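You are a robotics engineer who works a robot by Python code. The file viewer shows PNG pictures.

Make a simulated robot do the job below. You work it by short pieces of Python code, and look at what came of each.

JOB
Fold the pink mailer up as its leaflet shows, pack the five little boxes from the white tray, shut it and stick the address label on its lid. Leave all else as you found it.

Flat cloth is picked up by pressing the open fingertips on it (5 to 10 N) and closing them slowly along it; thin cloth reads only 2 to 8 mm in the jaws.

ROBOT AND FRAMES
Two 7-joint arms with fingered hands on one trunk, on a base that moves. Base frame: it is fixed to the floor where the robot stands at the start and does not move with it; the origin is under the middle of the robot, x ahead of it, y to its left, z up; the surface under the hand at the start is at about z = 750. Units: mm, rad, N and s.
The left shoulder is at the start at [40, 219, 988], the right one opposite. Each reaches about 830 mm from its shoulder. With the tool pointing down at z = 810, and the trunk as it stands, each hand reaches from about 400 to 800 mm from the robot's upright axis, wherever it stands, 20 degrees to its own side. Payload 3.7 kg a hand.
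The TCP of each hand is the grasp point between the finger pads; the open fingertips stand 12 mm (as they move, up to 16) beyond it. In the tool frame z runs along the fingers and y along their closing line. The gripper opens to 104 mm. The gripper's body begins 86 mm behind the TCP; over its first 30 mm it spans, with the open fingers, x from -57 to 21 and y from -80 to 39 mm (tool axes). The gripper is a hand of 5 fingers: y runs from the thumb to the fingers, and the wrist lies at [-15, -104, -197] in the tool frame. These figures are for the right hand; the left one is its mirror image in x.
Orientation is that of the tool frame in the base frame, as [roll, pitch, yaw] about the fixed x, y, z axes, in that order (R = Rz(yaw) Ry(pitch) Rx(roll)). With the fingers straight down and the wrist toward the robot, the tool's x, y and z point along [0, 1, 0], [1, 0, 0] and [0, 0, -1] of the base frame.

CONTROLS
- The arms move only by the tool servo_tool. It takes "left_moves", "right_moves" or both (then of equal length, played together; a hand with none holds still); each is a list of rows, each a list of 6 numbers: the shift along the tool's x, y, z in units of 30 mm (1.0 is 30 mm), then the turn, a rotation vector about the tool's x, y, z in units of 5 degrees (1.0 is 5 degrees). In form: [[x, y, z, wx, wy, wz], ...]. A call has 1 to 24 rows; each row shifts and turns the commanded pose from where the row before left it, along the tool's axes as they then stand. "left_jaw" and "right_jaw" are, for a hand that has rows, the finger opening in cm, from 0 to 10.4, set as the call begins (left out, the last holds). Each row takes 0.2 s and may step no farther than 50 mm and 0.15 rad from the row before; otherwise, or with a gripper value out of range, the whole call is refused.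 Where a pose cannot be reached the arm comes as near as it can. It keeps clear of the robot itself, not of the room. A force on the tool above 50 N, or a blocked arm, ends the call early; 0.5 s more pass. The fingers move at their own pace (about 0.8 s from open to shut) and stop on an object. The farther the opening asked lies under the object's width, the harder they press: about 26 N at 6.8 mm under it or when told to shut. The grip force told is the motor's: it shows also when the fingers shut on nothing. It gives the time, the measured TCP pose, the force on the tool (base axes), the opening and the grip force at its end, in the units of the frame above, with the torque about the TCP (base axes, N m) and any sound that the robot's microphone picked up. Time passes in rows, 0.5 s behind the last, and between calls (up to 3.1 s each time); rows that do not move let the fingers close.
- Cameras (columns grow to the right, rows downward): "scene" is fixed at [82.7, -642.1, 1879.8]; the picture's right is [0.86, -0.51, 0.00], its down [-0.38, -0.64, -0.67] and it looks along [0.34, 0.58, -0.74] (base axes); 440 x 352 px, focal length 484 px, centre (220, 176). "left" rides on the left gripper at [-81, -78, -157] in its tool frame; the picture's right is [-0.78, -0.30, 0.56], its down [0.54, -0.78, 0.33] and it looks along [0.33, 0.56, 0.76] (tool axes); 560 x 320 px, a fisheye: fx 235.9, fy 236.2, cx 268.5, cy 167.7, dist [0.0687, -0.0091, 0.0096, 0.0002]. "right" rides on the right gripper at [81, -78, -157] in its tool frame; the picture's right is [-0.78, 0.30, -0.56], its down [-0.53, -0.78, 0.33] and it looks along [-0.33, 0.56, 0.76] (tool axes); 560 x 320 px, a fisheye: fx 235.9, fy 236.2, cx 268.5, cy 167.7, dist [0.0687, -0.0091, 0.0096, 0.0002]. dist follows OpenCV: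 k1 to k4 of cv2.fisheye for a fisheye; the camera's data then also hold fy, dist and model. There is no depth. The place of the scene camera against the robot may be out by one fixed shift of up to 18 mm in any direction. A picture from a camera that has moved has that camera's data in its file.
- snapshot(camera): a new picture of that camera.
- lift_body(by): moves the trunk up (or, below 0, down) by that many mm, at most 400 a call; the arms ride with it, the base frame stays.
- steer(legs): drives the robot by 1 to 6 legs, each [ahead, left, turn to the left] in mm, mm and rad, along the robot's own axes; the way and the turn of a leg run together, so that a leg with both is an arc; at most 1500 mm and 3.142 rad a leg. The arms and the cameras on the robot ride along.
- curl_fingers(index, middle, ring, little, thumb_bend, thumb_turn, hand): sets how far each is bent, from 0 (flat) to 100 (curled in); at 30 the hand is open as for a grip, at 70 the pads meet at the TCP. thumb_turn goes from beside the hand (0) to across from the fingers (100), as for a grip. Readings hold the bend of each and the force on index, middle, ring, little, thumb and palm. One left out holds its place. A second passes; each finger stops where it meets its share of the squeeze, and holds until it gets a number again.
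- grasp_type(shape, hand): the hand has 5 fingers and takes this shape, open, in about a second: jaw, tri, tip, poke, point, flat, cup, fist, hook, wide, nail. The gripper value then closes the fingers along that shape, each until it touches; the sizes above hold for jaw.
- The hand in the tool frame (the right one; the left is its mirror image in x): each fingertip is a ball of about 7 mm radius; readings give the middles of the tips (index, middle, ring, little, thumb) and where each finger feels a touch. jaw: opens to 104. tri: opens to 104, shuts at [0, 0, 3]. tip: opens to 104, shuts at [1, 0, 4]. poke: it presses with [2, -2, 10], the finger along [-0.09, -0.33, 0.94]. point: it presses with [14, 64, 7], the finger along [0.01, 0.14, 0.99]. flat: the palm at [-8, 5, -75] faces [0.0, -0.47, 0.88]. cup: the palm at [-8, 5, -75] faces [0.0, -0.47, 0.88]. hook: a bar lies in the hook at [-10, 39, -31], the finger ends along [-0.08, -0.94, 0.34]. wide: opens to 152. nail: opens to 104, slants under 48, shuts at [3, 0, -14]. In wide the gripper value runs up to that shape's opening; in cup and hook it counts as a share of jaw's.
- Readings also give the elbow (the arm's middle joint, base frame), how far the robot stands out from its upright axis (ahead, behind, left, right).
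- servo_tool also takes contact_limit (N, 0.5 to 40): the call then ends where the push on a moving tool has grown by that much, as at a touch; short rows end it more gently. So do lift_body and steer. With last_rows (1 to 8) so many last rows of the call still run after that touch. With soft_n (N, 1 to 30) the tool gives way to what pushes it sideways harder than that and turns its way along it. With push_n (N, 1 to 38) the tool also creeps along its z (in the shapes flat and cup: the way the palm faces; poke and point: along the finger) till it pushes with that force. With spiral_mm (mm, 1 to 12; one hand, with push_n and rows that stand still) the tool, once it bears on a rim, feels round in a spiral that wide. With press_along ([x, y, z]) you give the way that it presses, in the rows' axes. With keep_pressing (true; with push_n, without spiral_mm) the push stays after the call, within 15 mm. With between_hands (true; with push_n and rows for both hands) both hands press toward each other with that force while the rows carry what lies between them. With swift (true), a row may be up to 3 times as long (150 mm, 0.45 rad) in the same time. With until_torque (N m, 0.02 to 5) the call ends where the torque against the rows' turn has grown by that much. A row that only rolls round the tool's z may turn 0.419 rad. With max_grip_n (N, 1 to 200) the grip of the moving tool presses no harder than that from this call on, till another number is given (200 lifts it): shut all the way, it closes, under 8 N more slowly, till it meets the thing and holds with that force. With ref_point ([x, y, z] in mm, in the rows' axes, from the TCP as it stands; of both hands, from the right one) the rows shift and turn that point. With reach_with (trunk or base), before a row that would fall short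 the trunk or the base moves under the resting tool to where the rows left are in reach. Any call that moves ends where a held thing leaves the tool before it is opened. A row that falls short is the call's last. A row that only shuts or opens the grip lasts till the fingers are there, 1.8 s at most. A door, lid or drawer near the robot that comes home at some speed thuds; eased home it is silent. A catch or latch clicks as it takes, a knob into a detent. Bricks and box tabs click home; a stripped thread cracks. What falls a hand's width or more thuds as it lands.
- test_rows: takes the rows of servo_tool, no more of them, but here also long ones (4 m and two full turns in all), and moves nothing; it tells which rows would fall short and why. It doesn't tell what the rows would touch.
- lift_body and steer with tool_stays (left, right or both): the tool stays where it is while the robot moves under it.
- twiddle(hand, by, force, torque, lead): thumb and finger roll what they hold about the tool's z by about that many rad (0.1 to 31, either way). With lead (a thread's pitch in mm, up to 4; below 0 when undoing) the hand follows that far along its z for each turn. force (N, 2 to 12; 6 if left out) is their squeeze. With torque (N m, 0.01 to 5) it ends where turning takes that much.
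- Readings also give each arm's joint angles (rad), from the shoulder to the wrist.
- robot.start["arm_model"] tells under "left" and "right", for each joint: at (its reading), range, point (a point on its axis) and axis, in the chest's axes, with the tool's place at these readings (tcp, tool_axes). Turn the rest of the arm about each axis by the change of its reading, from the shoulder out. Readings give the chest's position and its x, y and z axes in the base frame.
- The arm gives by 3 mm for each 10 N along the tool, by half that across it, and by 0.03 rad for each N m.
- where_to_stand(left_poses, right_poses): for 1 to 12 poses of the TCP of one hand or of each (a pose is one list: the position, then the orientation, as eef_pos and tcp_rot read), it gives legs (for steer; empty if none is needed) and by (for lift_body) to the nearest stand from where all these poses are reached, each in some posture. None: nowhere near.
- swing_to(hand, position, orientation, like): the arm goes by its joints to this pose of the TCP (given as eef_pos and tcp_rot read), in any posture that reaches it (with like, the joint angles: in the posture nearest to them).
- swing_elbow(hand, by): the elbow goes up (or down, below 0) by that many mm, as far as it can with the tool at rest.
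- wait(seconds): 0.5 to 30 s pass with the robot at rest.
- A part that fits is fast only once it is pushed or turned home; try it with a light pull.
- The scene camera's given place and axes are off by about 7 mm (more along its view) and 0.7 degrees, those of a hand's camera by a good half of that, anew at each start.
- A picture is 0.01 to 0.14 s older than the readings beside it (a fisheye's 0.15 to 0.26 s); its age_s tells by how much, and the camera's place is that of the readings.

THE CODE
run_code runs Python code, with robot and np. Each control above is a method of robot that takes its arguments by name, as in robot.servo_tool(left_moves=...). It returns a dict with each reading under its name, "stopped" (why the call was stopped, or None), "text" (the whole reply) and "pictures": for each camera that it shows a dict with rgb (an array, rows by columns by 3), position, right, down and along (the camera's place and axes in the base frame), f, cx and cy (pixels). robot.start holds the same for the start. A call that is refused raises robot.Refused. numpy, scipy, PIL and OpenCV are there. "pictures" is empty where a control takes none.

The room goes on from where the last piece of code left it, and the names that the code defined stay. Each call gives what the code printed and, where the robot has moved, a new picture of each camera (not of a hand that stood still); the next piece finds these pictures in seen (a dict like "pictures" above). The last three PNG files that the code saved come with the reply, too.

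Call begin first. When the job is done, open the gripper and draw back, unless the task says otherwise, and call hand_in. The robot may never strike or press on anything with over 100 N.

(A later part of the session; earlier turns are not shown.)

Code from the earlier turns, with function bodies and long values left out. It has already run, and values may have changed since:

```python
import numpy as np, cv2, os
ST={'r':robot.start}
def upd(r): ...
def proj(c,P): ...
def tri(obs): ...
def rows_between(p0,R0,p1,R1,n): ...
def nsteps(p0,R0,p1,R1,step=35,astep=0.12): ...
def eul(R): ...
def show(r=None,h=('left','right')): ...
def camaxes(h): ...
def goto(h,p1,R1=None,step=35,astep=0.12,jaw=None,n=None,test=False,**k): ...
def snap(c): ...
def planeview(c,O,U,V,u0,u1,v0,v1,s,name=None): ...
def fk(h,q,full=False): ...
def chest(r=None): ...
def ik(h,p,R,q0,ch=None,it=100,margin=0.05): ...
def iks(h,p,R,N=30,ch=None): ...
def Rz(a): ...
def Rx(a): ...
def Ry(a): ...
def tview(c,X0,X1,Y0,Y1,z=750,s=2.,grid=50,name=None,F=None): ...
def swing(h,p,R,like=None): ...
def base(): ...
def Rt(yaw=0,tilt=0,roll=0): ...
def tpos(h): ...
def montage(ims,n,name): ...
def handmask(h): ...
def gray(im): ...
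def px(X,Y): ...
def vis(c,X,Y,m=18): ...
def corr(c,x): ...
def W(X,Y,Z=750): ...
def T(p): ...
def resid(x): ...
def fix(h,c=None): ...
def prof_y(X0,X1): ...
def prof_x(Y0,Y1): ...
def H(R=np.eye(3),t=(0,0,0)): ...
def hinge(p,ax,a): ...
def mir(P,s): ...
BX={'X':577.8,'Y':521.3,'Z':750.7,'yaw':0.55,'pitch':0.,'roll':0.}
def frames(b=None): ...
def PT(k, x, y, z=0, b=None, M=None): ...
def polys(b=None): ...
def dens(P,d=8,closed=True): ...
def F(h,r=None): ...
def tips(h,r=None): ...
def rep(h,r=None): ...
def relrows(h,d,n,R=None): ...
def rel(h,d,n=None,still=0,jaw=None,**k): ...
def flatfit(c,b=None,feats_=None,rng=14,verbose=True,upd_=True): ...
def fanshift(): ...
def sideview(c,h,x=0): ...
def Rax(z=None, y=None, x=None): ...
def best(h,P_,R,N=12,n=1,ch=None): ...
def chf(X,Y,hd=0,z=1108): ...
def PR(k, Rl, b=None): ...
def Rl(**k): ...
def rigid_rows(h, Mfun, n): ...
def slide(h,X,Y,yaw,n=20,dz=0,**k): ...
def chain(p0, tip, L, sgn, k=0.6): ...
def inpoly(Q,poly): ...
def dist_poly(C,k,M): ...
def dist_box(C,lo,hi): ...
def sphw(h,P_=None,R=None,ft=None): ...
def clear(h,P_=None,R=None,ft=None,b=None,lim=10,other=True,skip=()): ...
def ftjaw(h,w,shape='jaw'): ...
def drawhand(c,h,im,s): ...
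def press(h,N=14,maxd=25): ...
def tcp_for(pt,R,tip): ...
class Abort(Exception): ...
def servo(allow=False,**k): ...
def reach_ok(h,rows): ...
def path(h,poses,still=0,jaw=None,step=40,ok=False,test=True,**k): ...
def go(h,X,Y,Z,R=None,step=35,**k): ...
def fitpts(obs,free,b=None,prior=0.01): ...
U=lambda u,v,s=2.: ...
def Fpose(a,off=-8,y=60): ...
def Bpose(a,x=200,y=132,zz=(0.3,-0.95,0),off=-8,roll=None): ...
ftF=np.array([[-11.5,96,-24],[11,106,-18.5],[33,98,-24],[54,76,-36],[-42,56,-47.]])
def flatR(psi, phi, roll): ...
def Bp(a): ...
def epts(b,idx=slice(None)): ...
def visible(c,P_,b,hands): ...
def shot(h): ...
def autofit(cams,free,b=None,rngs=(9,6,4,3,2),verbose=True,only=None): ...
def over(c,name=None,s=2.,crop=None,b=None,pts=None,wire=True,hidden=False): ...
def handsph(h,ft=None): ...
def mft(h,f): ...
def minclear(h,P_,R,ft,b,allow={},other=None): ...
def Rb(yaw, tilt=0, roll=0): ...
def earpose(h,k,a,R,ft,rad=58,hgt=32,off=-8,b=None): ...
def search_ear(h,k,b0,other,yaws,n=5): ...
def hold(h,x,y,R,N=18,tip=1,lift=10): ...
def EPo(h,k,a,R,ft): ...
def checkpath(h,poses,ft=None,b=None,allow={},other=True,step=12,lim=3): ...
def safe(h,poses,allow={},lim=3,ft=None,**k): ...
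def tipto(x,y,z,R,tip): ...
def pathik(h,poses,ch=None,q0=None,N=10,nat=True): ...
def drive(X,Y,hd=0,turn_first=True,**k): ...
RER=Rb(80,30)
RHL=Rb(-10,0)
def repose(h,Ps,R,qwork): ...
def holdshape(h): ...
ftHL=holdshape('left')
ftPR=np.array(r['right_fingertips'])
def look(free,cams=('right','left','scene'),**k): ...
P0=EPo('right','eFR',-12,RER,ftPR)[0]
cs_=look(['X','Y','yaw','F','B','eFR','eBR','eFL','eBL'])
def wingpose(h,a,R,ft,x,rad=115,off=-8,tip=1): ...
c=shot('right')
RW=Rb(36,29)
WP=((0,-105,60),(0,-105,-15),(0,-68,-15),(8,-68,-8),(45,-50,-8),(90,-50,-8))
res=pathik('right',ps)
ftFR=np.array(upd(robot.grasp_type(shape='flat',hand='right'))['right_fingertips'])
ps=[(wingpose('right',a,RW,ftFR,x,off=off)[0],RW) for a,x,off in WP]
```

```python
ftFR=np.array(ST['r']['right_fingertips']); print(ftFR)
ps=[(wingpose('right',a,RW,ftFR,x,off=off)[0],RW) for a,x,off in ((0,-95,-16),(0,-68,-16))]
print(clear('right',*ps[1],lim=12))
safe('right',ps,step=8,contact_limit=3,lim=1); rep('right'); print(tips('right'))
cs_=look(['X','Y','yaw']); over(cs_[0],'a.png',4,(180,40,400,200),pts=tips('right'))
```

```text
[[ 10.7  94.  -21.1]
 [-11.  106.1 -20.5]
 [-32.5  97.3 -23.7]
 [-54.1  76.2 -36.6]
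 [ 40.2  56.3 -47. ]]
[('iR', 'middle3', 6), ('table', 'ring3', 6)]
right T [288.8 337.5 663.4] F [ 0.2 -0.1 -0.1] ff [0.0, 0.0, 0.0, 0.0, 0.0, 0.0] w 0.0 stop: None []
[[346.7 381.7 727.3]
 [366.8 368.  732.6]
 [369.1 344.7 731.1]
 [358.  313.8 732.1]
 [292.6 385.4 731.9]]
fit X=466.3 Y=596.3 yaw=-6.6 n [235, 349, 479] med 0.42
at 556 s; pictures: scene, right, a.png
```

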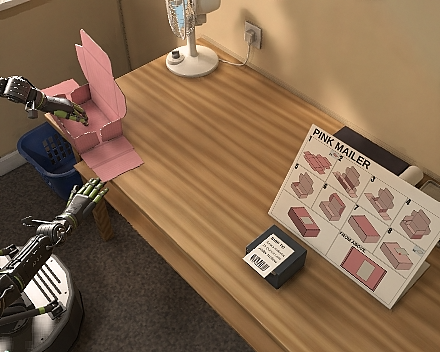

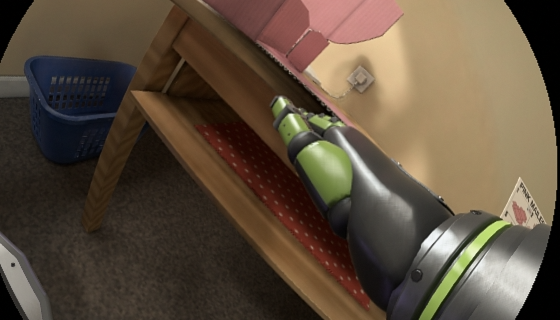

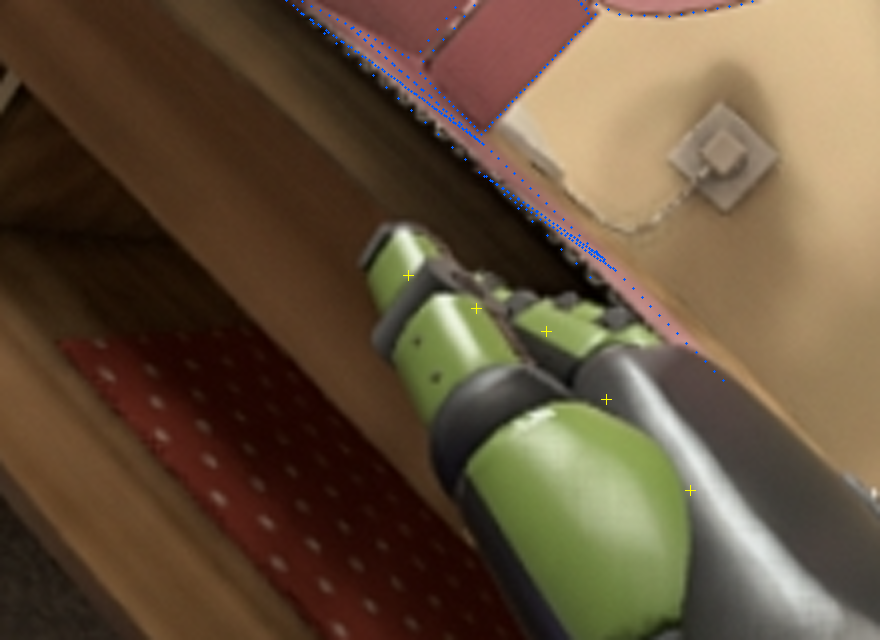

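```python
rel('right',[4,0,0],n=3,contact_limit=3); rep('right')
def Wp(h,a,R,ft): return (wingpose(h,a,R,ft,float(np.interp(a,[0,8,14,25],[-65,-65,-58,-48])),off=float(np.interp(a,[0,20,45],[-8,-10,-14])))[0],R)
path('right',[Wp('right',a,RW,ftFR) for a in np.linspace(0,25,12)],still=3); rep('right'); rep('left')
BX['oR']=25; cs_=look(['X','Y','yaw','oR','iR']); montage([over(cs_[0]),over(cs_[1])],1,'a.png')
```

```text
right T [292.  340.6 661.8] F [-0.7  0.2  0.3] ff [0.0, 0.1, 0.0, 0.1, 0.0, 0.1] w 0.0 stop: None []
right T [315.1 338.1 721.2] F [-0.3 -0.3 -1.4] ff [1.4, 0.1, 0.0, 0.1, 0.1, 0.0] w 96.0 stop: None []
left T [409.3 610.8 761.6] F [-2.7  1.9 20.7] ff [0.1, 20.1, 0.0, 0.0, 0.0, 0.0] w 44.6 stop: None []
fit X=467.2 Y=597.9 yaw=-6.7 oR=16.0 iR=14.1 n [257, 280, 490] med 0.45
at 561 s; pictures: scene, right, a.png
```

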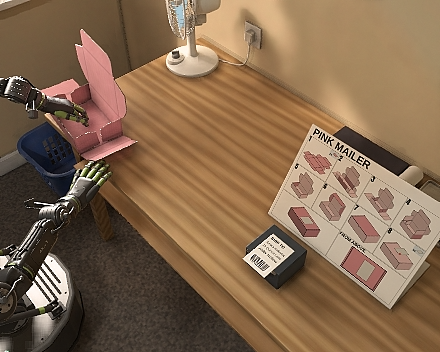

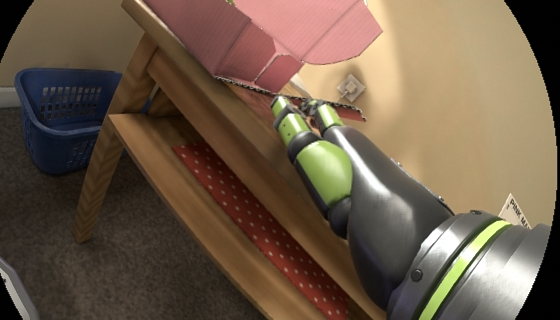

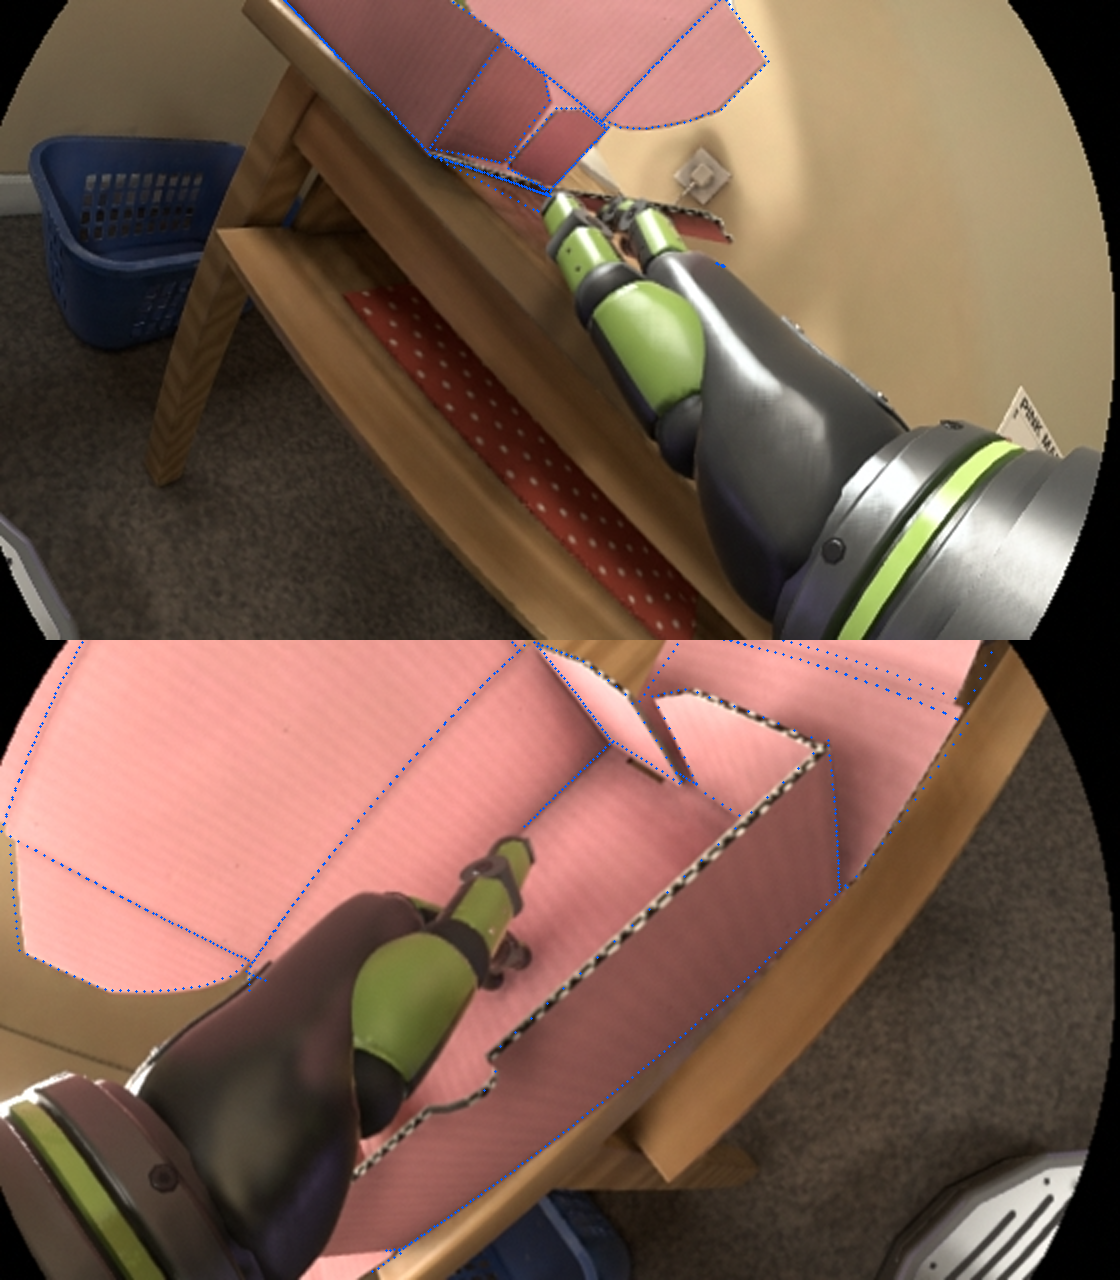

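```python
path('right',[Wp('right',a,RW,ftFR) for a in np.linspace(25,92,17)],still=3); rep('right'); rep('left')
BX.update(oR=86,iR=10,sR=0); cs_=look(['X','Y','yaw','oR','iR','sR','F','eFR','eBR']); montage([over(cs_[0]),over(cs_[1])],1,'a.png'); over(cs_[2],'b.png',5,(30,20,180,190))
```

```text
right T [324.7 448.9 800.4] F [ 0.3 -2.   1.4] ff [2.5, 0.1, 0.2, 0.0, 0.0, 0.1] w 0.0 stop: None []
left T [411.4 612.  759.4] F [-2.   2.6 19.4] ff [0.4, 18.4, 0.0, 0.0, 0.1, 0.0] w 45.3 stop: None []
fit X=466.2 Y=597.6 yaw=-7.3 oR=91.0 iR=12.5? sR=9.0? F=85.9 eFR=92.8 eBR=93.4 n [327, 282, 397] med 0.36
at 566 s; pictures: scene, right, a.png, b.png
```

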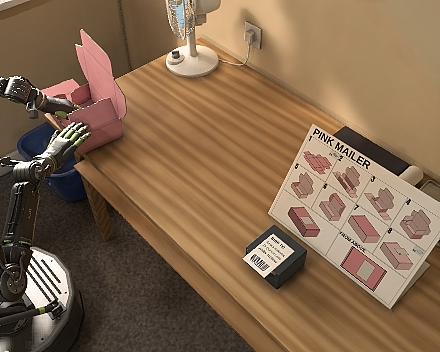

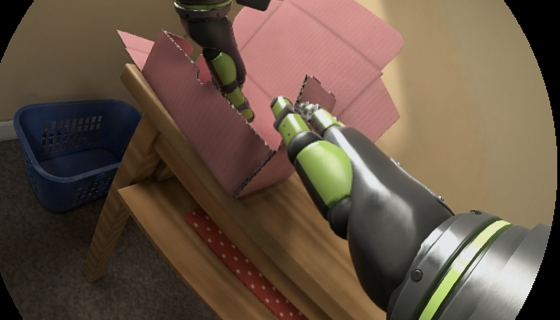

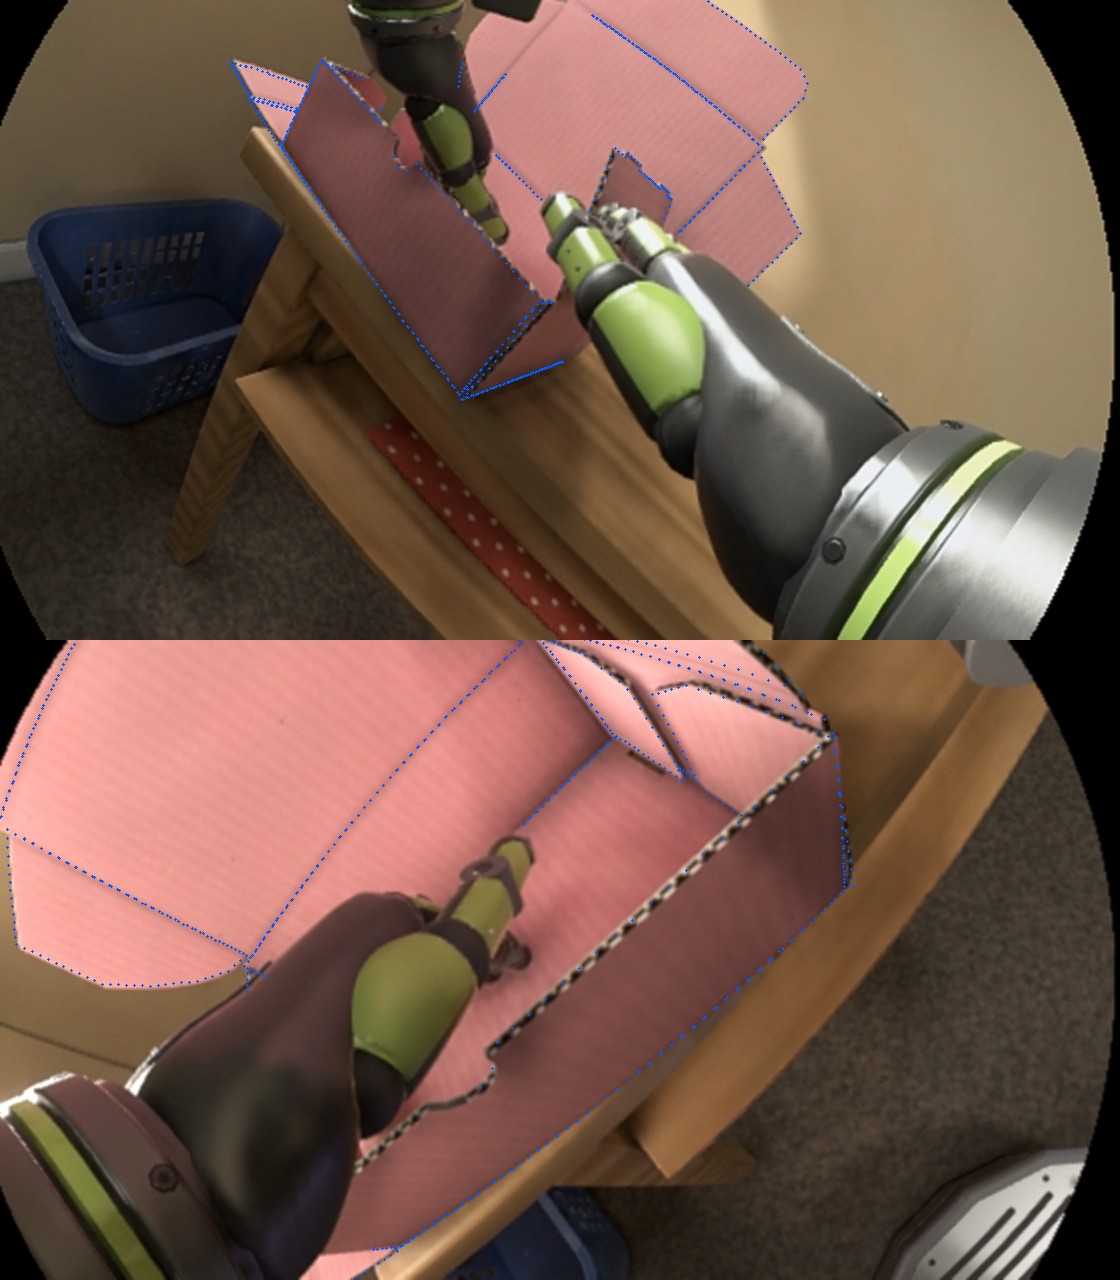

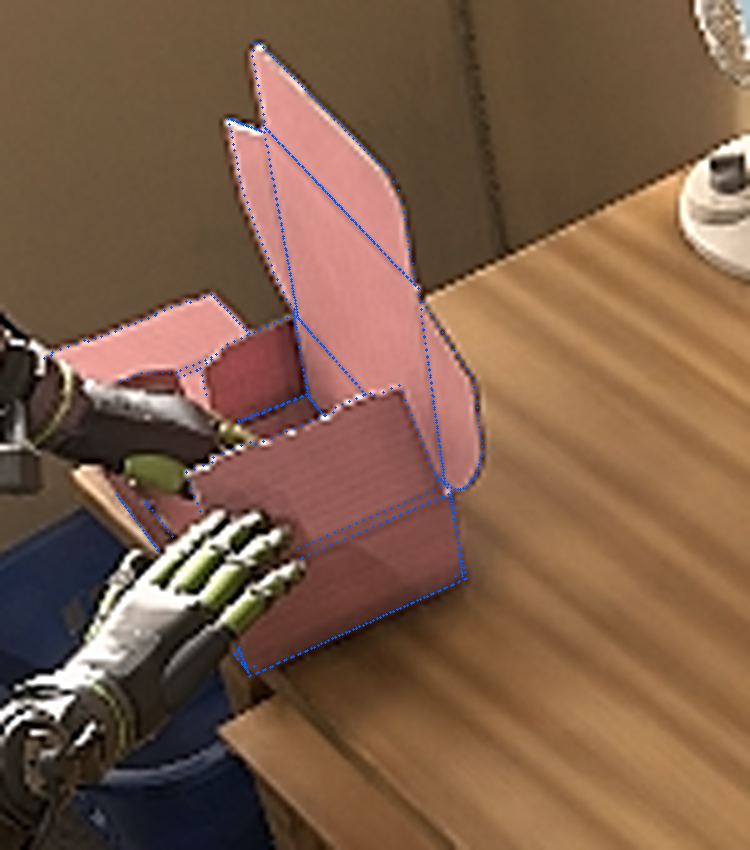

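```python
path('right',[Wp('right',a,RW,ftFR) for a in np.linspace(92,40,14)],still=2); rep('right')
go('right',*(tpos('right')+[-45,-30,20]))
BX.update(oR=57,iR=3,sR=2); cs_=look(['X','Y','yaw','oR','iR','F','B','eFR','eBR'],rngs=(14,9,6,4,3,2)); over(cs_[0],'a.png')
rel('left',[0,0,20],n=2); safe('left',[tipto(-10,30,150,RHL,ftHL[1]),tipto(-110,230,150,RHL,ftHL[1])],lim=0)
ftH=holdshape('right'); RH=Rb(10,0)
safe('right',[tipto(-120,-230,200,Rb(25,15),ftH[1]),tipto(0,-15,150,RH,ftH[1])]); print(ST['r']['right_joint angles'])
ftH=np.array(ST['r']['right_fingertips']); print(ftH)
look(['X','Y','yaw','F','B'])
hold('right',0,-10,RH,20)
```

```text
right T [315.7 363.  757.5] F [-0.  -0.3  0. ] ff [0.0, 0.1, 0.0, 0.0, 0.0, 0.0] w 0.0 stop: None []
fit X=467.4 Y=598.4 yaw=-7.2 oR=44.5 iR=35.0 F=86.3 B=87.1 eFR=90.8 eBR=92.6 n [344, 265, 467] med 0.41
Traceback (most recent call last):
  File "code76", line 7, in <module>
    safe('right',[tipto(-120,-230,200,Rb(25,15),ftH[1]),tipto(0,-15,150,RH,ftH[1])]); print(ST['r']['right_joint angles'])
    ~~~~^^^^^^^^^^^^^^^^^^^^^^^^^^^^^^^^^^^^^^^^^^^^^^^^^^^^^^^^^^^^^^^^^^^^^^^^^^^^
  File "code64", line 14, in safe
    w=checkpath(h,poses,allow=allow,lim=lim,ft=ft); return path(h,poses,**k)
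                                                           ~~~~^^^^^^^^^^^^^
  File "code41", line 20, in path
    if test: reach_ok(h,rows[i:i+24])
             ~~~~~~~~^^^^^^^^^^^^^^^^
  File "code41", line 12, in reach_ok
    if 'every row is in reach' not in t: raise Abort('test: '+t.split('\n')[0])
                                         ^^^^^^^^^^^^^^^^^^^^^^^^^^^^^^^^^^^^^^
Abort: test: right hand would fall short: row 1, 2, 3, 4, 5 (row 1: joint 4 at its end (1 is at the shoulder); short by 4.0 mm and 0.0 rad; another posture of the arm reaches the last pose; with reach_with the robot looks for a place from which the rows are in reach)
at 577 s; pictures: scene, right, left, a.png
```

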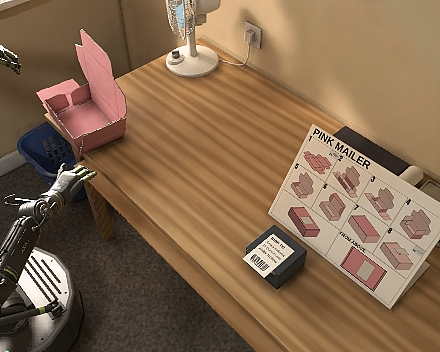

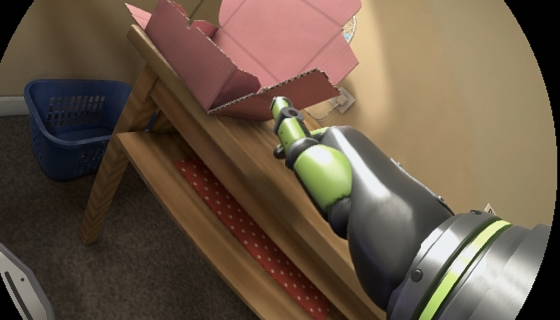

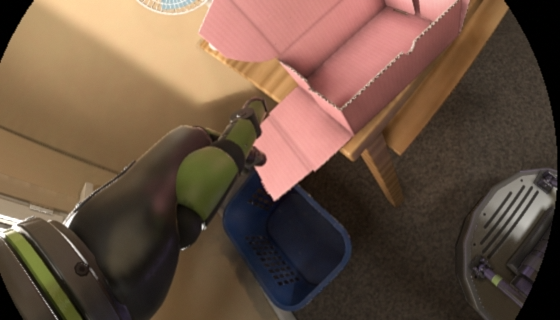

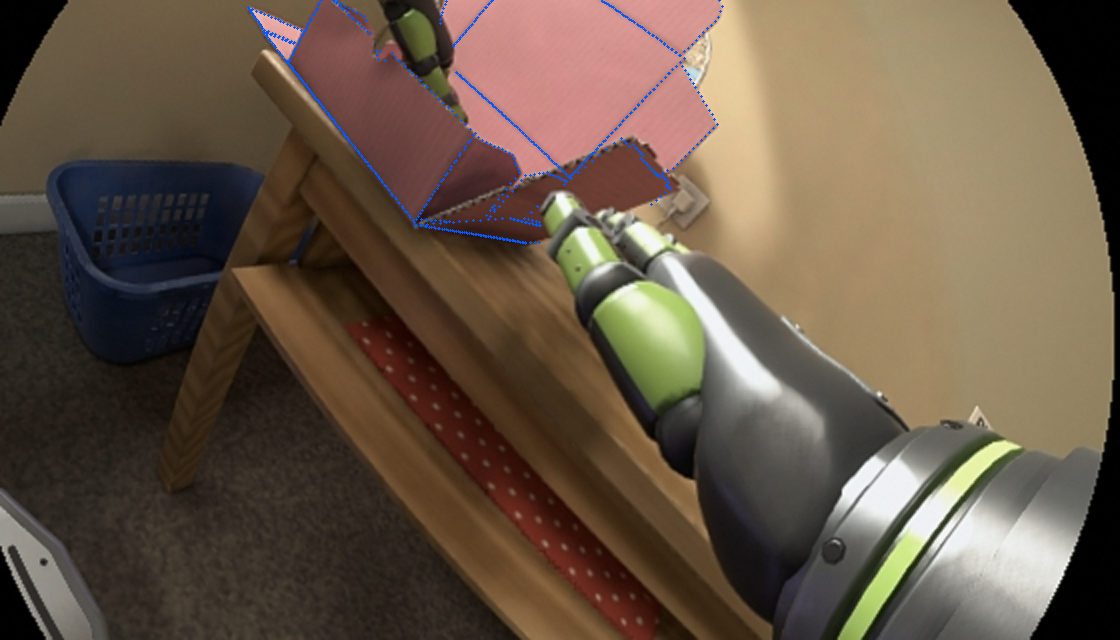

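```python
drive(-120,560,0)
BX.update(oR=60,iR=5,sR=2); cs_=look(['X','Y','yaw','oR','F','B'],rngs=(9,6,4,3,2)); autofit(cs_,['oR','iR'],rngs=(4,3,2))
go('right',300,250,860)
repose('right',(380,300,960),RH,[0.9,0.6,-1.2,1.8,0.6,-1.2,0.8])
ftH=np.array(ST['r']['right_fingertips']); print(ftH)
safe('right',[tipto(0,-15,200,RH,ftH[1]),tipto(0,-15,120,RH,ftH[1])]); print(ST['r']['right_joint angles'])
cs_=look(['X','Y','yaw','F','B','oR','iR'])
print(clear('right',*tipto(0,-10,8,RH,ftH[1])))
hold('right',0,-10,RH,20)
montage([over(cs_[0]),over(cs_[1])],1,'a.png')
```

```text
base [-119.2  565.     0. ] None
fit X=466.5 Y=597.5 yaw=-7.5 oR=58.0 F=86.2 B=87.1 n [429, 334, 509] med 0.40
fit oR=56.2 iR=8.9? n [425, 328, 501] med 0.45
right [1.11, 1.01, -0.83, 2.0, 1.02, -1.51, 0.75] want [1.17, 1.01, -0.9, 1.99, 1.04, -1.5, 0.77] elbow [  88.3   83.7 1044.4]
[[  5.7  57.3   2.4]
 [-11.1  58.9   4.7]
 [-27.5  59.9  -0.3]
 [-48.4  60.  -20.8]
 [ 40.2  56.3 -47. ]]
[1.25, 0.215, -1.286, 1.649, 0.646, -1.6, 1.229]
fit X=467.2 Y=597.4 yaw=-7.4 F=85.9 B=87.3 oR=44.9 iR=35.8 n [507, 342, 500] med 0.36
[('base', 'middle3', 0), ('F', 'thumb1', 5), ('table', 'middle3', 2)]
right T [407.3 593.1 761.2] F [-1.9 -1.5 14.8] ff [0.0, 18.3, 0.1, 0.1, 0.0, 0.0] w 46.0 stop: None []
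at 594 s; pictures: scene, right, left, a.png
```

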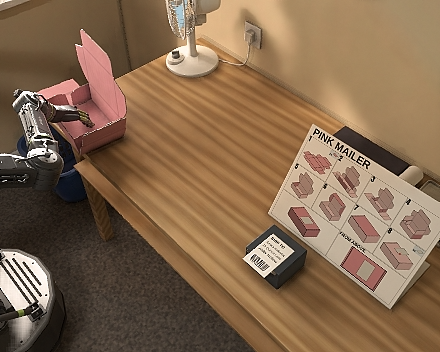

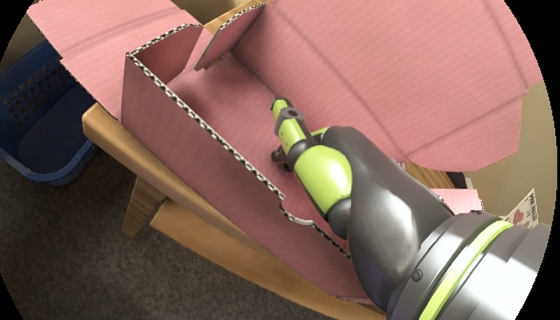

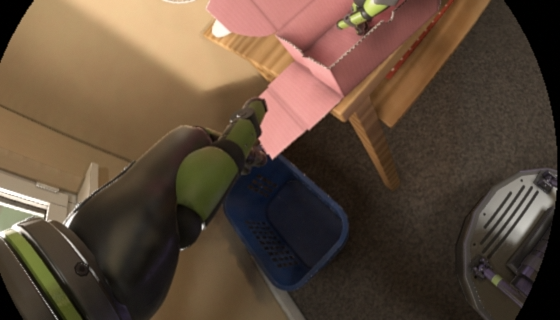

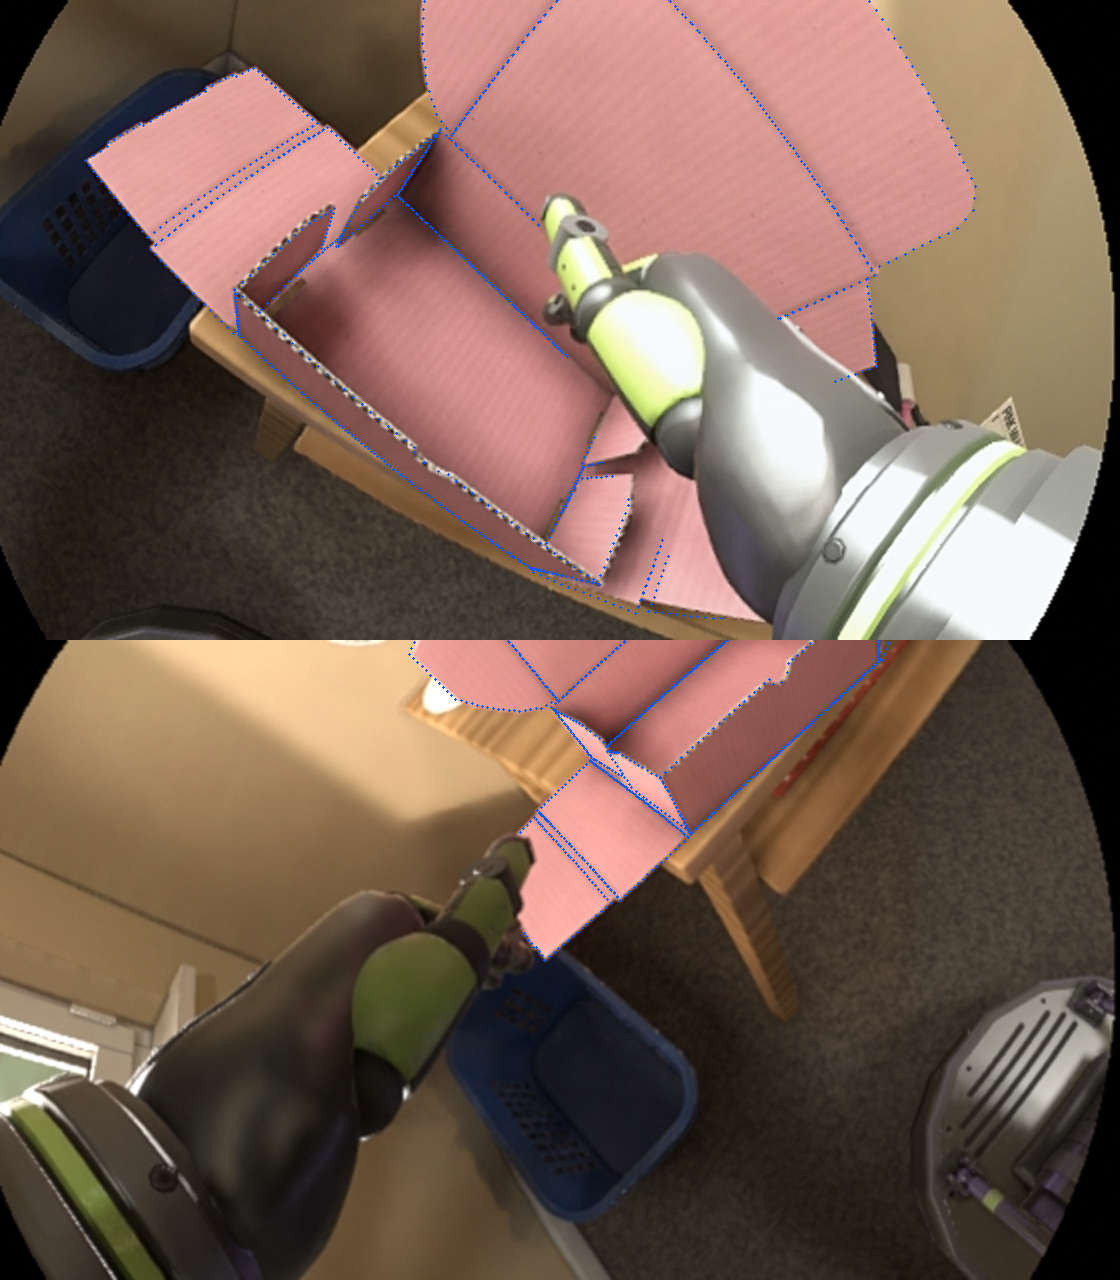

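```python
BX.update(oR=57,iR=6,sR=2)
upd(robot.grasp_type(shape='flat',hand='left')); upd(robot.wait(seconds=1)); ftFL=np.array(ST['r']['left_fingertips']); print(ftFL)
RWL=Rb(-36,29)
ps=[(wingpose('left',a,RWL,ftFL,x,off=off)[0],RWL) for a,x,off in ((0,-105,80),(0,-105,-20),(0,-52,-20))]
print(pathik('left',ps+[Wp('left',a,RWL,ftFL) for a in (45,92)],q0=ST['r']['left_joint angles']))
for a in (45,70,92): print(clear('left',*Wp('left',a,RWL,ftFL),b=dict(BX,oL=a)))
safe('left',ps[:2],step=25); safe('left',ps[2:],step=12,contact_limit=3,lim=1); rep('left')
def Wp(h,a,R,ft): return (wingpose(h,a,R,ft,float(np.interp(a,[0,25],[-52,-48])),off=float(np.interp(a,[0,20,45],[-8,-10,-14])))[0],R)
path('left',[Wp('left',a,RWL,ftFL) for a in np.linspace(0,92,21)],still=3); rep('left'); rep('right')
BX.update(oL=90,iL=12,sL=9); cs_=look(['X','Y','yaw','oL','iL','F','eFL','eBL']); i1=over(cs_[0])
path('left',[Wp('left',a,RWL,ftFL) for a in np.linspace(92,40,14)],still=2)
go('left',*(tpos('left')+[-25,40,20]))
BX.update(oL=58,iL=4,sL=2); cs_=look(['X','Y','yaw','oL','F','B']); montage([i1,over(cs_[1])],1,'a.png')
```

```text
[[-10.6  97.5 -24.2]
 [ 11.1 105.5 -19.1]
 [ 33.   96.7 -23.7]
 [ 55.4  77.  -35.7]
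 [-39.9  56.4 -46.9]]
(0.65, [1.12, 1.39, -1.84, 1.66, 0.35, 0.45, 0.82], [1.2, 1.22, -1.76, 1.83, 0.51, 0.09, 0.74])
[('iL', 'index3', -3)]
[('iL', 'index3', -5)]
[('iL', 'index3', -6)]
left T [379.3 891.4 664.1] F [-0.7 -0.6  0.2] ff [0.0, 0.0, 0.0, 0.0, 0.0, 0.0] w 0.1 stop: None []
left T [368.9 784.9 798.6] F [0.2 1.3 0.6] ff [1.4, 0.0, 0.0, 0.0, 0.0, 0.0] w 96.1 stop: None []
right T [407.1 594.5 759.9] F [-3.1 -3.  20.1] ff [0.3, 18.5, 0.0, 0.0, 0.0, 0.1] w 46.5 stop: None []
fit X=466.8 Y=599.0 yaw=-7.5 oL=95.0 iL=-5.8 F=85.4 eFL=91.5 eBL=92.5 n [326, 326, 488] med 0.45
fit X=467.4 Y=599.0 yaw=-7.4 oL=56.1 F=86.7 B=87.1 n [288, 282, 480] med 0.39
at 612 s; pictures: scene, left, a.png
```

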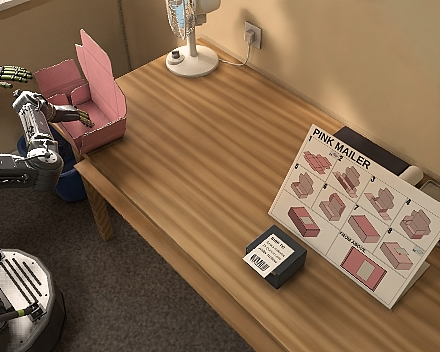

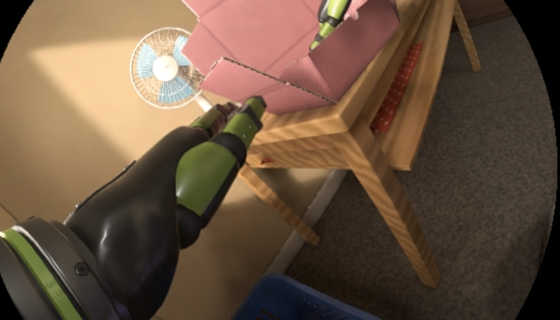

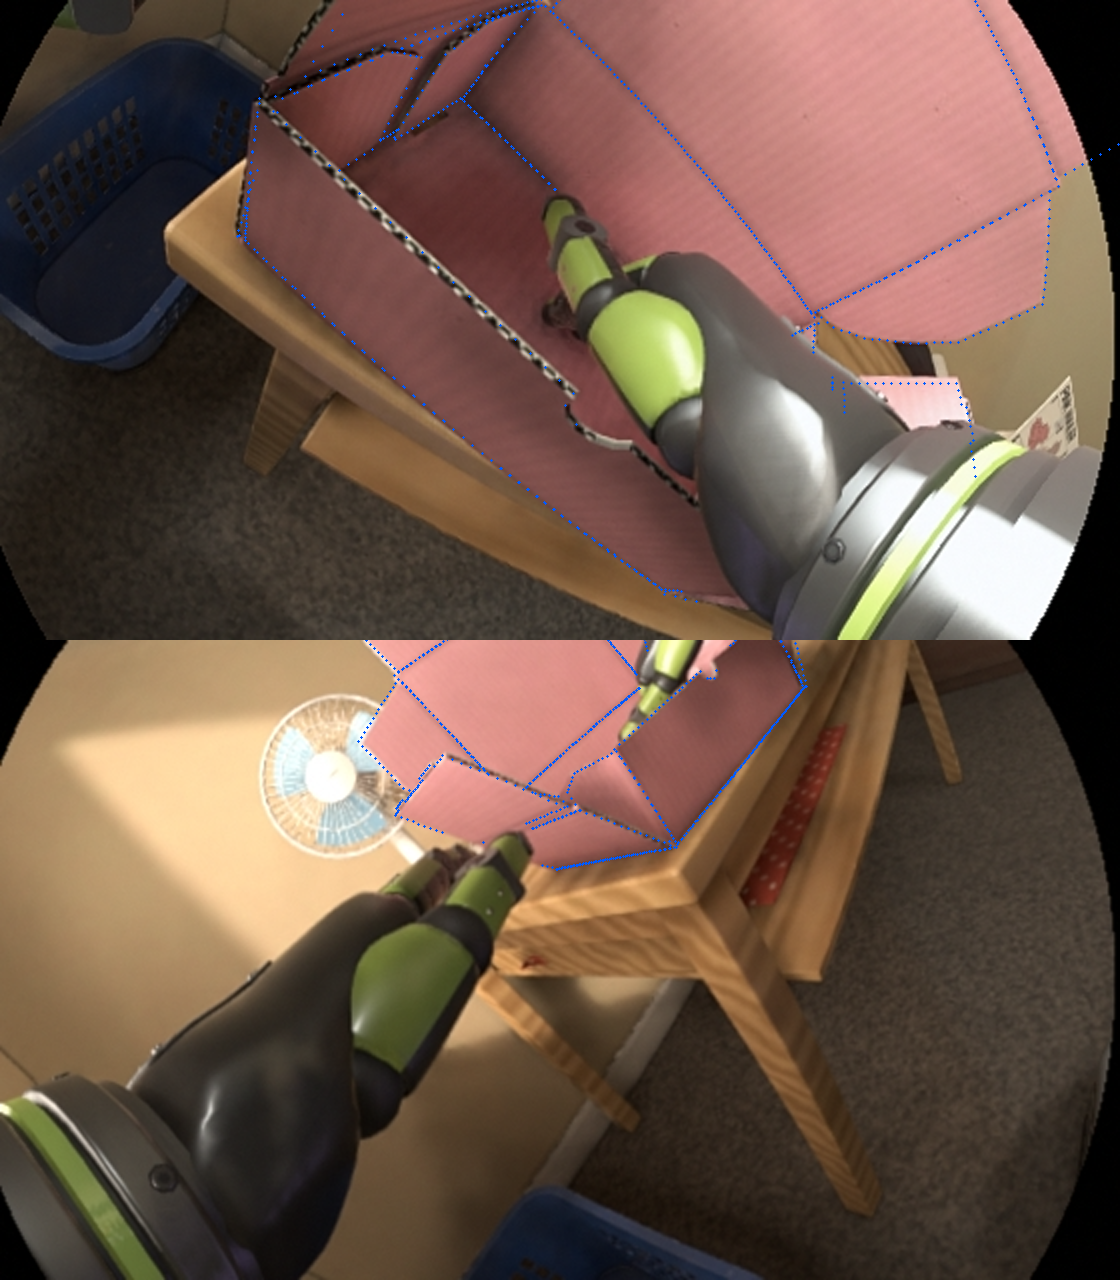

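```python
def rollpose(h,o,phi,tilt=None,zt=None,w=None,d=52,x=-12,yaw=88,ut=-8.5):
    s=1 if h=='left' else -1; n='L' if s>0 else 'R'; b=dict(BX,**{'o'+n:o,'s'+n:phi/2,'i'+n:phi/2})
    Mb=frames(b)['base']; q=np.linalg.inv(Mb)@np.r_[PT('i'+n,x,s*(205.8+d),-8,b),1]; uf,zf=123.2-s*q[1],q[2]
    if zt is not None:
        D=np.hypot(uf-ut,zf-zt); tilt=np.degrees(np.arctan2(zf-zt,uf-ut)); w=D-15
    R=Rb(-s*yaw,tilt); ft=ftjaw(h,w); tip=np.array([0,ft[1][1],ft[1][2]-0.5])
    return tcp_for(PT('base',x,s*(123.2-uf),zf),R,tip),R,w,b,ft
def rollplan(h):
    pl=[rollpose(h,o,p,tilt=t,w=58) for o,p,t in ((42,5,36),(56,8,36),(70,14,36),(82,18,36),(90,22,36),(91,40,36),(91,58,35),(91,74,32))]
    pl+=[rollpose(h,90.5,p,zt=z) for p,z in ((90,55),(102,51),(114,46),(125,42),(135,38),(144,34),(152,31),(160,28),(167,26),(174,24),(180,23))]
    return pl
RHL=Rb(-8,0); oth=(tipto(5,58,8,RHL,ftHL[1])[0],RHL,ftHL)
print(clear('left',*oth,other=False))
pl=rollplan('right')
for P_,R,w,b,ft in pl: print(b['oR'],b['iR']*2,P_,round(w),clear('right',P_,R,ft,b,other=oth,lim=6))
for b_ in [(-60,520,0),(-40,480,0),(-20,470,8)]:
    print(b_,pathik('right',[p[:2] for p in pl[::2]],chf(*b_)),pathik('left',[oth[:2]],chf(*b_))[:2])
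```

```text
[('base', 'middle3', 0), ('F', 'thumb1', 3), ('table', 'middle3', 2)]
42 5.0 [421.3 346.  820.5] 58 [('iR', 'middle3', -8)]
56 8.0 [424.7 372.5 844.4] 58 [('iR', 'middle2', -8)]
70 14.0 [429.2 407.2 861.1] 58 [('iR', 'middle2', -2)]
82 18.0 [433.3 438.5 866.8] 58 [('iR', 'index3', 0)]
90 22.0 [436.2 461.  866. ] 58 [('iR', 'index3', 0)]
91 40.0 [438.6 479.5 858.9] 58 [('iR', 'middle3', 0)]
91 58.0 [440.3 492.5 848.1] 58 [('iR', 'middle3', 0)]
91 74.0 [441.3 500.1 836.8] 58 [('eFR', 'thumb3', 5), ('oR', 'thumb3', 2), ('iR', 'middle3', 0)]
90.5 90.0 [441.5 502.1 825.5] 59 [('eFR', 'thumb3', 5), ('oR', 'thumb3', 2), ('iR', 'middle3', 0)]
90.5 102.0 [441.6 502.9 817.8] 57 [('eFR', 'thumb3', 5), ('oR', 'thumb3', 2), ('iR', 'middle3', 0)]
90.5 114.0 [441.6 502.5 809.6] 54 [('eFR', 'thumb3', 5), ('oR', 'thumb3', 1), ('iR', 'middle3', 0)]
90.5 125.0 [441.4 501.1 802.6] 49 [('eFR', 'thumb3', 5), ('oR', 'thumb3', 1), ('iR', 'middle3', 0)]
90.5 135.0 [441.3 499.  796.4] 44 [('eFR', 'thumb3', 5), ('oR', 'thumb3', 1), ('iR', 'middle3', 0)]
90.5 144.0 [441.  496.6 791. ] 38 [('eFR', 'thumb3', 5), ('oR', 'thumb3', 1), ('iR', 'middle3', 0)]
90.5 152.0 [440.8 494.  786.9] 33 [('eFR', 'thumb3', 5), ('oR', 'thumb3', 1), ('iR', 'middle3', 0)]
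90.5 160.0 [440.5 491.  783.2] 27 [('eFR', 'thumb3', 5), ('oR', 'thumb3', 1), ('iR', 'middle3', 0)]
90.5 167.0 [440.3 488.2 780.6] 21 [('eFR', 'thumb3', 5), ('oR', 'thumb3', 1), ('iR', 'middle3', 0)]
90.5 174.0 [440.  485.2 778.4] 15 [('eFR', 'thumb3', 5), ('oR', 'thumb3', 1), ('iR', 'middle3', 0)]
90.5 180.0 [439.7 482.6 777.1] 9 [('eFR', 'index3', 4), ('eBR', 'ring3', 2), ('oR', 'thumb3', 1), ('iR', 'middle3', 0)]
(-60, 520, 0) (0.63, [0.45, 0.59, -0.23, 1.42, 1.86, -1.37, -1.3], [0.82, 0.35, -0.8, 1.45, 1.2, -1.34, -0.69]) (0.55, [0.86, 0.8, -1.2, 1.96, 0.58, -1.16, 0.89])
(-40, 480, 0) (0.66, [0.59, 0.85, -0.75, 1.57, 2.21, -0.97, -1.38], [1.14, 0.45, -1.38, 1.5, 1.47, -0.96, -0.48]) (0.47, [0.82, 0.95, -1.19, 2.04, 0.61, -1.09, 0.88])
(-20, 470, 8) (0.59, [0.12, 0.58, 0.03, 1.78, 1.76, -1.3, -1.15], [0.62, 0.38, -0.64, 1.72, 1.01, -1.42, -0.5]) (0.51, [0.87, 0.82, -1.23, 2.0, 0.63, -1.09, 0.79])
at 612 s; pictures: none, as the robot has not moved
```

```python
rel('right',[0,0,20],n=2); safe('right',[tipto(-10,-20,190,RH,ftH[1]),tipto(-50,-260,220,Rb(35,5),ftH[1])],lim=0)
safe('left',[tipto(-110,300,220,Rb(-25,10),ftFL[1])])
ftHL=holdshape('left'); ftHL=np.array(upd(robot.wait(seconds=0.5))['left_fingertips'])
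drive(-60,520,0)
upd(robot.grasp_type(shape='jaw',hand='right'))
pl=rollplan('right')
repose('right',(400,230,930),pl[0][1],[0.59,0.85,-0.75,1.57,2.21,-0.97,-1.38])
safe('left',[tipto(-10,70,200,RHL,ftHL[1]),tipto(5,58,110,RHL,ftHL[1])]); print(ST['r']['left_joint angles'])
cs_=look(['X','Y','yaw','F','B','oR','oL'],rngs=(12,9,6,4,3,2)); autofit(cs_,['oR','iR','oL','iL','eFR','eBR'],rngs=(4,3,2))
hold('left',5,58,RHL,18)
montage([over(cs_[0]),over(cs_[1])],1,'a.png')
```

```text
base [-60.8 519.4   0.1] None
right [0.65, 1.08, -0.49, 1.42, 2.39, -1.37, -1.35] want [0.7, 1.11, -0.57, 1.42, 2.43, -1.35, -1.38] elbow [ 90.6  25.  995.6]
[0.817, 0.703, -0.799, 2.082, 0.712, -1.524, 0.702]
fit X=466.7 Y=600.3 yaw=-7.2 F=86.6 B=86.9 oR=57.0 oL=56.4 n [493, 433, 473] med 0.44
fit oR=57.9 iR=3.7 oL=55.0 iL=11.0? eFR=90.1 eBR=92.1 n [492, 434, 474] med 0.45
left T [423.2 662.  762.1] F [-2.5  1.1 13.3] ff [0.1, 19.7, 0.1, 0.1, 0.0, 0.0] w 45.4 stop: None []
at 635 s; pictures: scene, right, left, a.png
```

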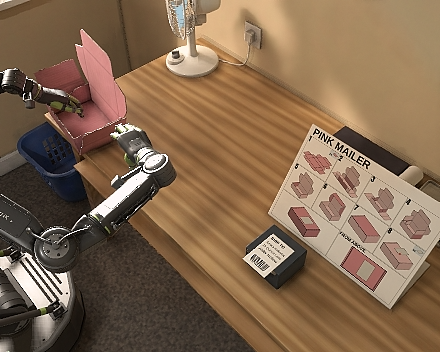

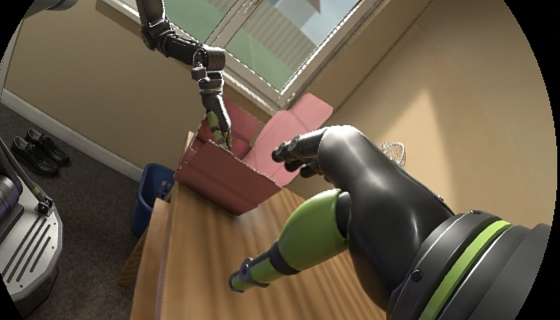

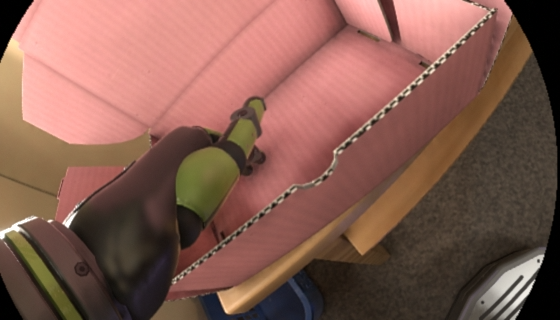

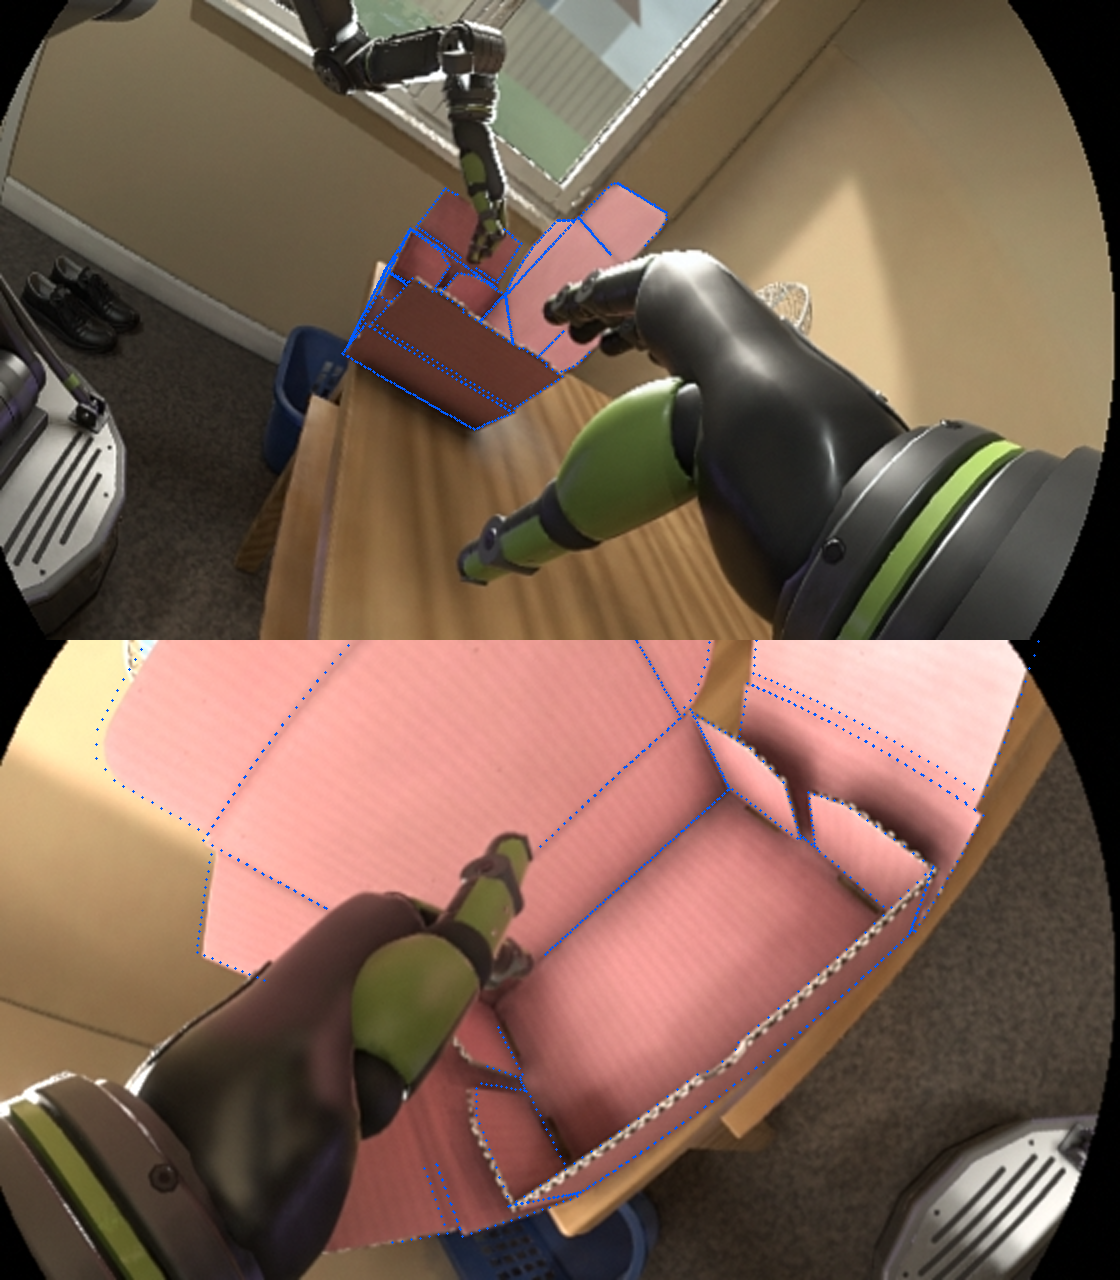

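```python
BX.update(iL=5)
pl=rollplan('right'); ey=PT('base',0,1)-PT('base',0,0)
go('right',*(pl[0][0]-40*ey+[0,0,50]),pl[0][1],jaw=5.8)
safe('right',[(pl[0][0]-20*ey,pl[0][1]),pl[0][:2]],step=15); print(ST['r']['right_fingertips'],ST['r']['right_joint angles'],T(ST['r']['right_elbow']))
path('right',[p[:2] for p in pl[1:6]],step=9,still=2); rep('right')
BX.update(oR=91,sR=20,iR=20); cs_=look(['X','Y','yaw','oR','sR','iR','F','B']); i1=over(cs_[1])
path('right',[p[:2] for p in pl[6:9]],step=6,still=2); rep('right'); rep('left')
BX.update(oR=91,sR=45,iR=45); cs_=look(['X','Y','yaw','oR','sR','iR','F','B'])
montage([over(cs_[0]),over(cs_[1])],1,'a.png')
```

```text
[[6.2, 36.4, 3.9], [-10.7, 36.3, 4.0], [-26.8, 37.4, 0.2], [-42.9, 38.9, -13.1], [0.1, -36.7, 3.2]] [0.595, 0.808, -0.634, 1.419, 2.183, -1.141, -1.412] [122.3  76.3 929.1]
right T [437.5 483.1 857.7] F [ 0.1 -2.4  1.1] ff [2.2, 0.1, 0.2, 0.0, 0.0, 0.1] w 58.7 stop: None []
fit X=467.4 Y=599.8 yaw=-7.2 oR=89.1 sR=25.6? iR=21.0? F=86.6 B=86.9 n [316, 268, 339] med 0.40
right T [440.8 501.  825.7] F [-0.7 -1.1  1.8] ff [0.1, 1.4, 0.0, 0.1, 1.6, 0.0] w 59.4 stop: None []
left T [424.1 660.8 762.7] F [-2.5 -0.4 18.9] ff [0.0, 21.0, 0.0, 0.0, 0.0, 0.0] w 45.8 stop: None []
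fit X=468.6 Y=597.5 yaw=-6.9 oR=89.7 sR=72.8? iR=16.2? F=85.0 B=87.2 n [347, 243, 347] med 0.39
at 645 s; pictures: scene, right, a.png
```

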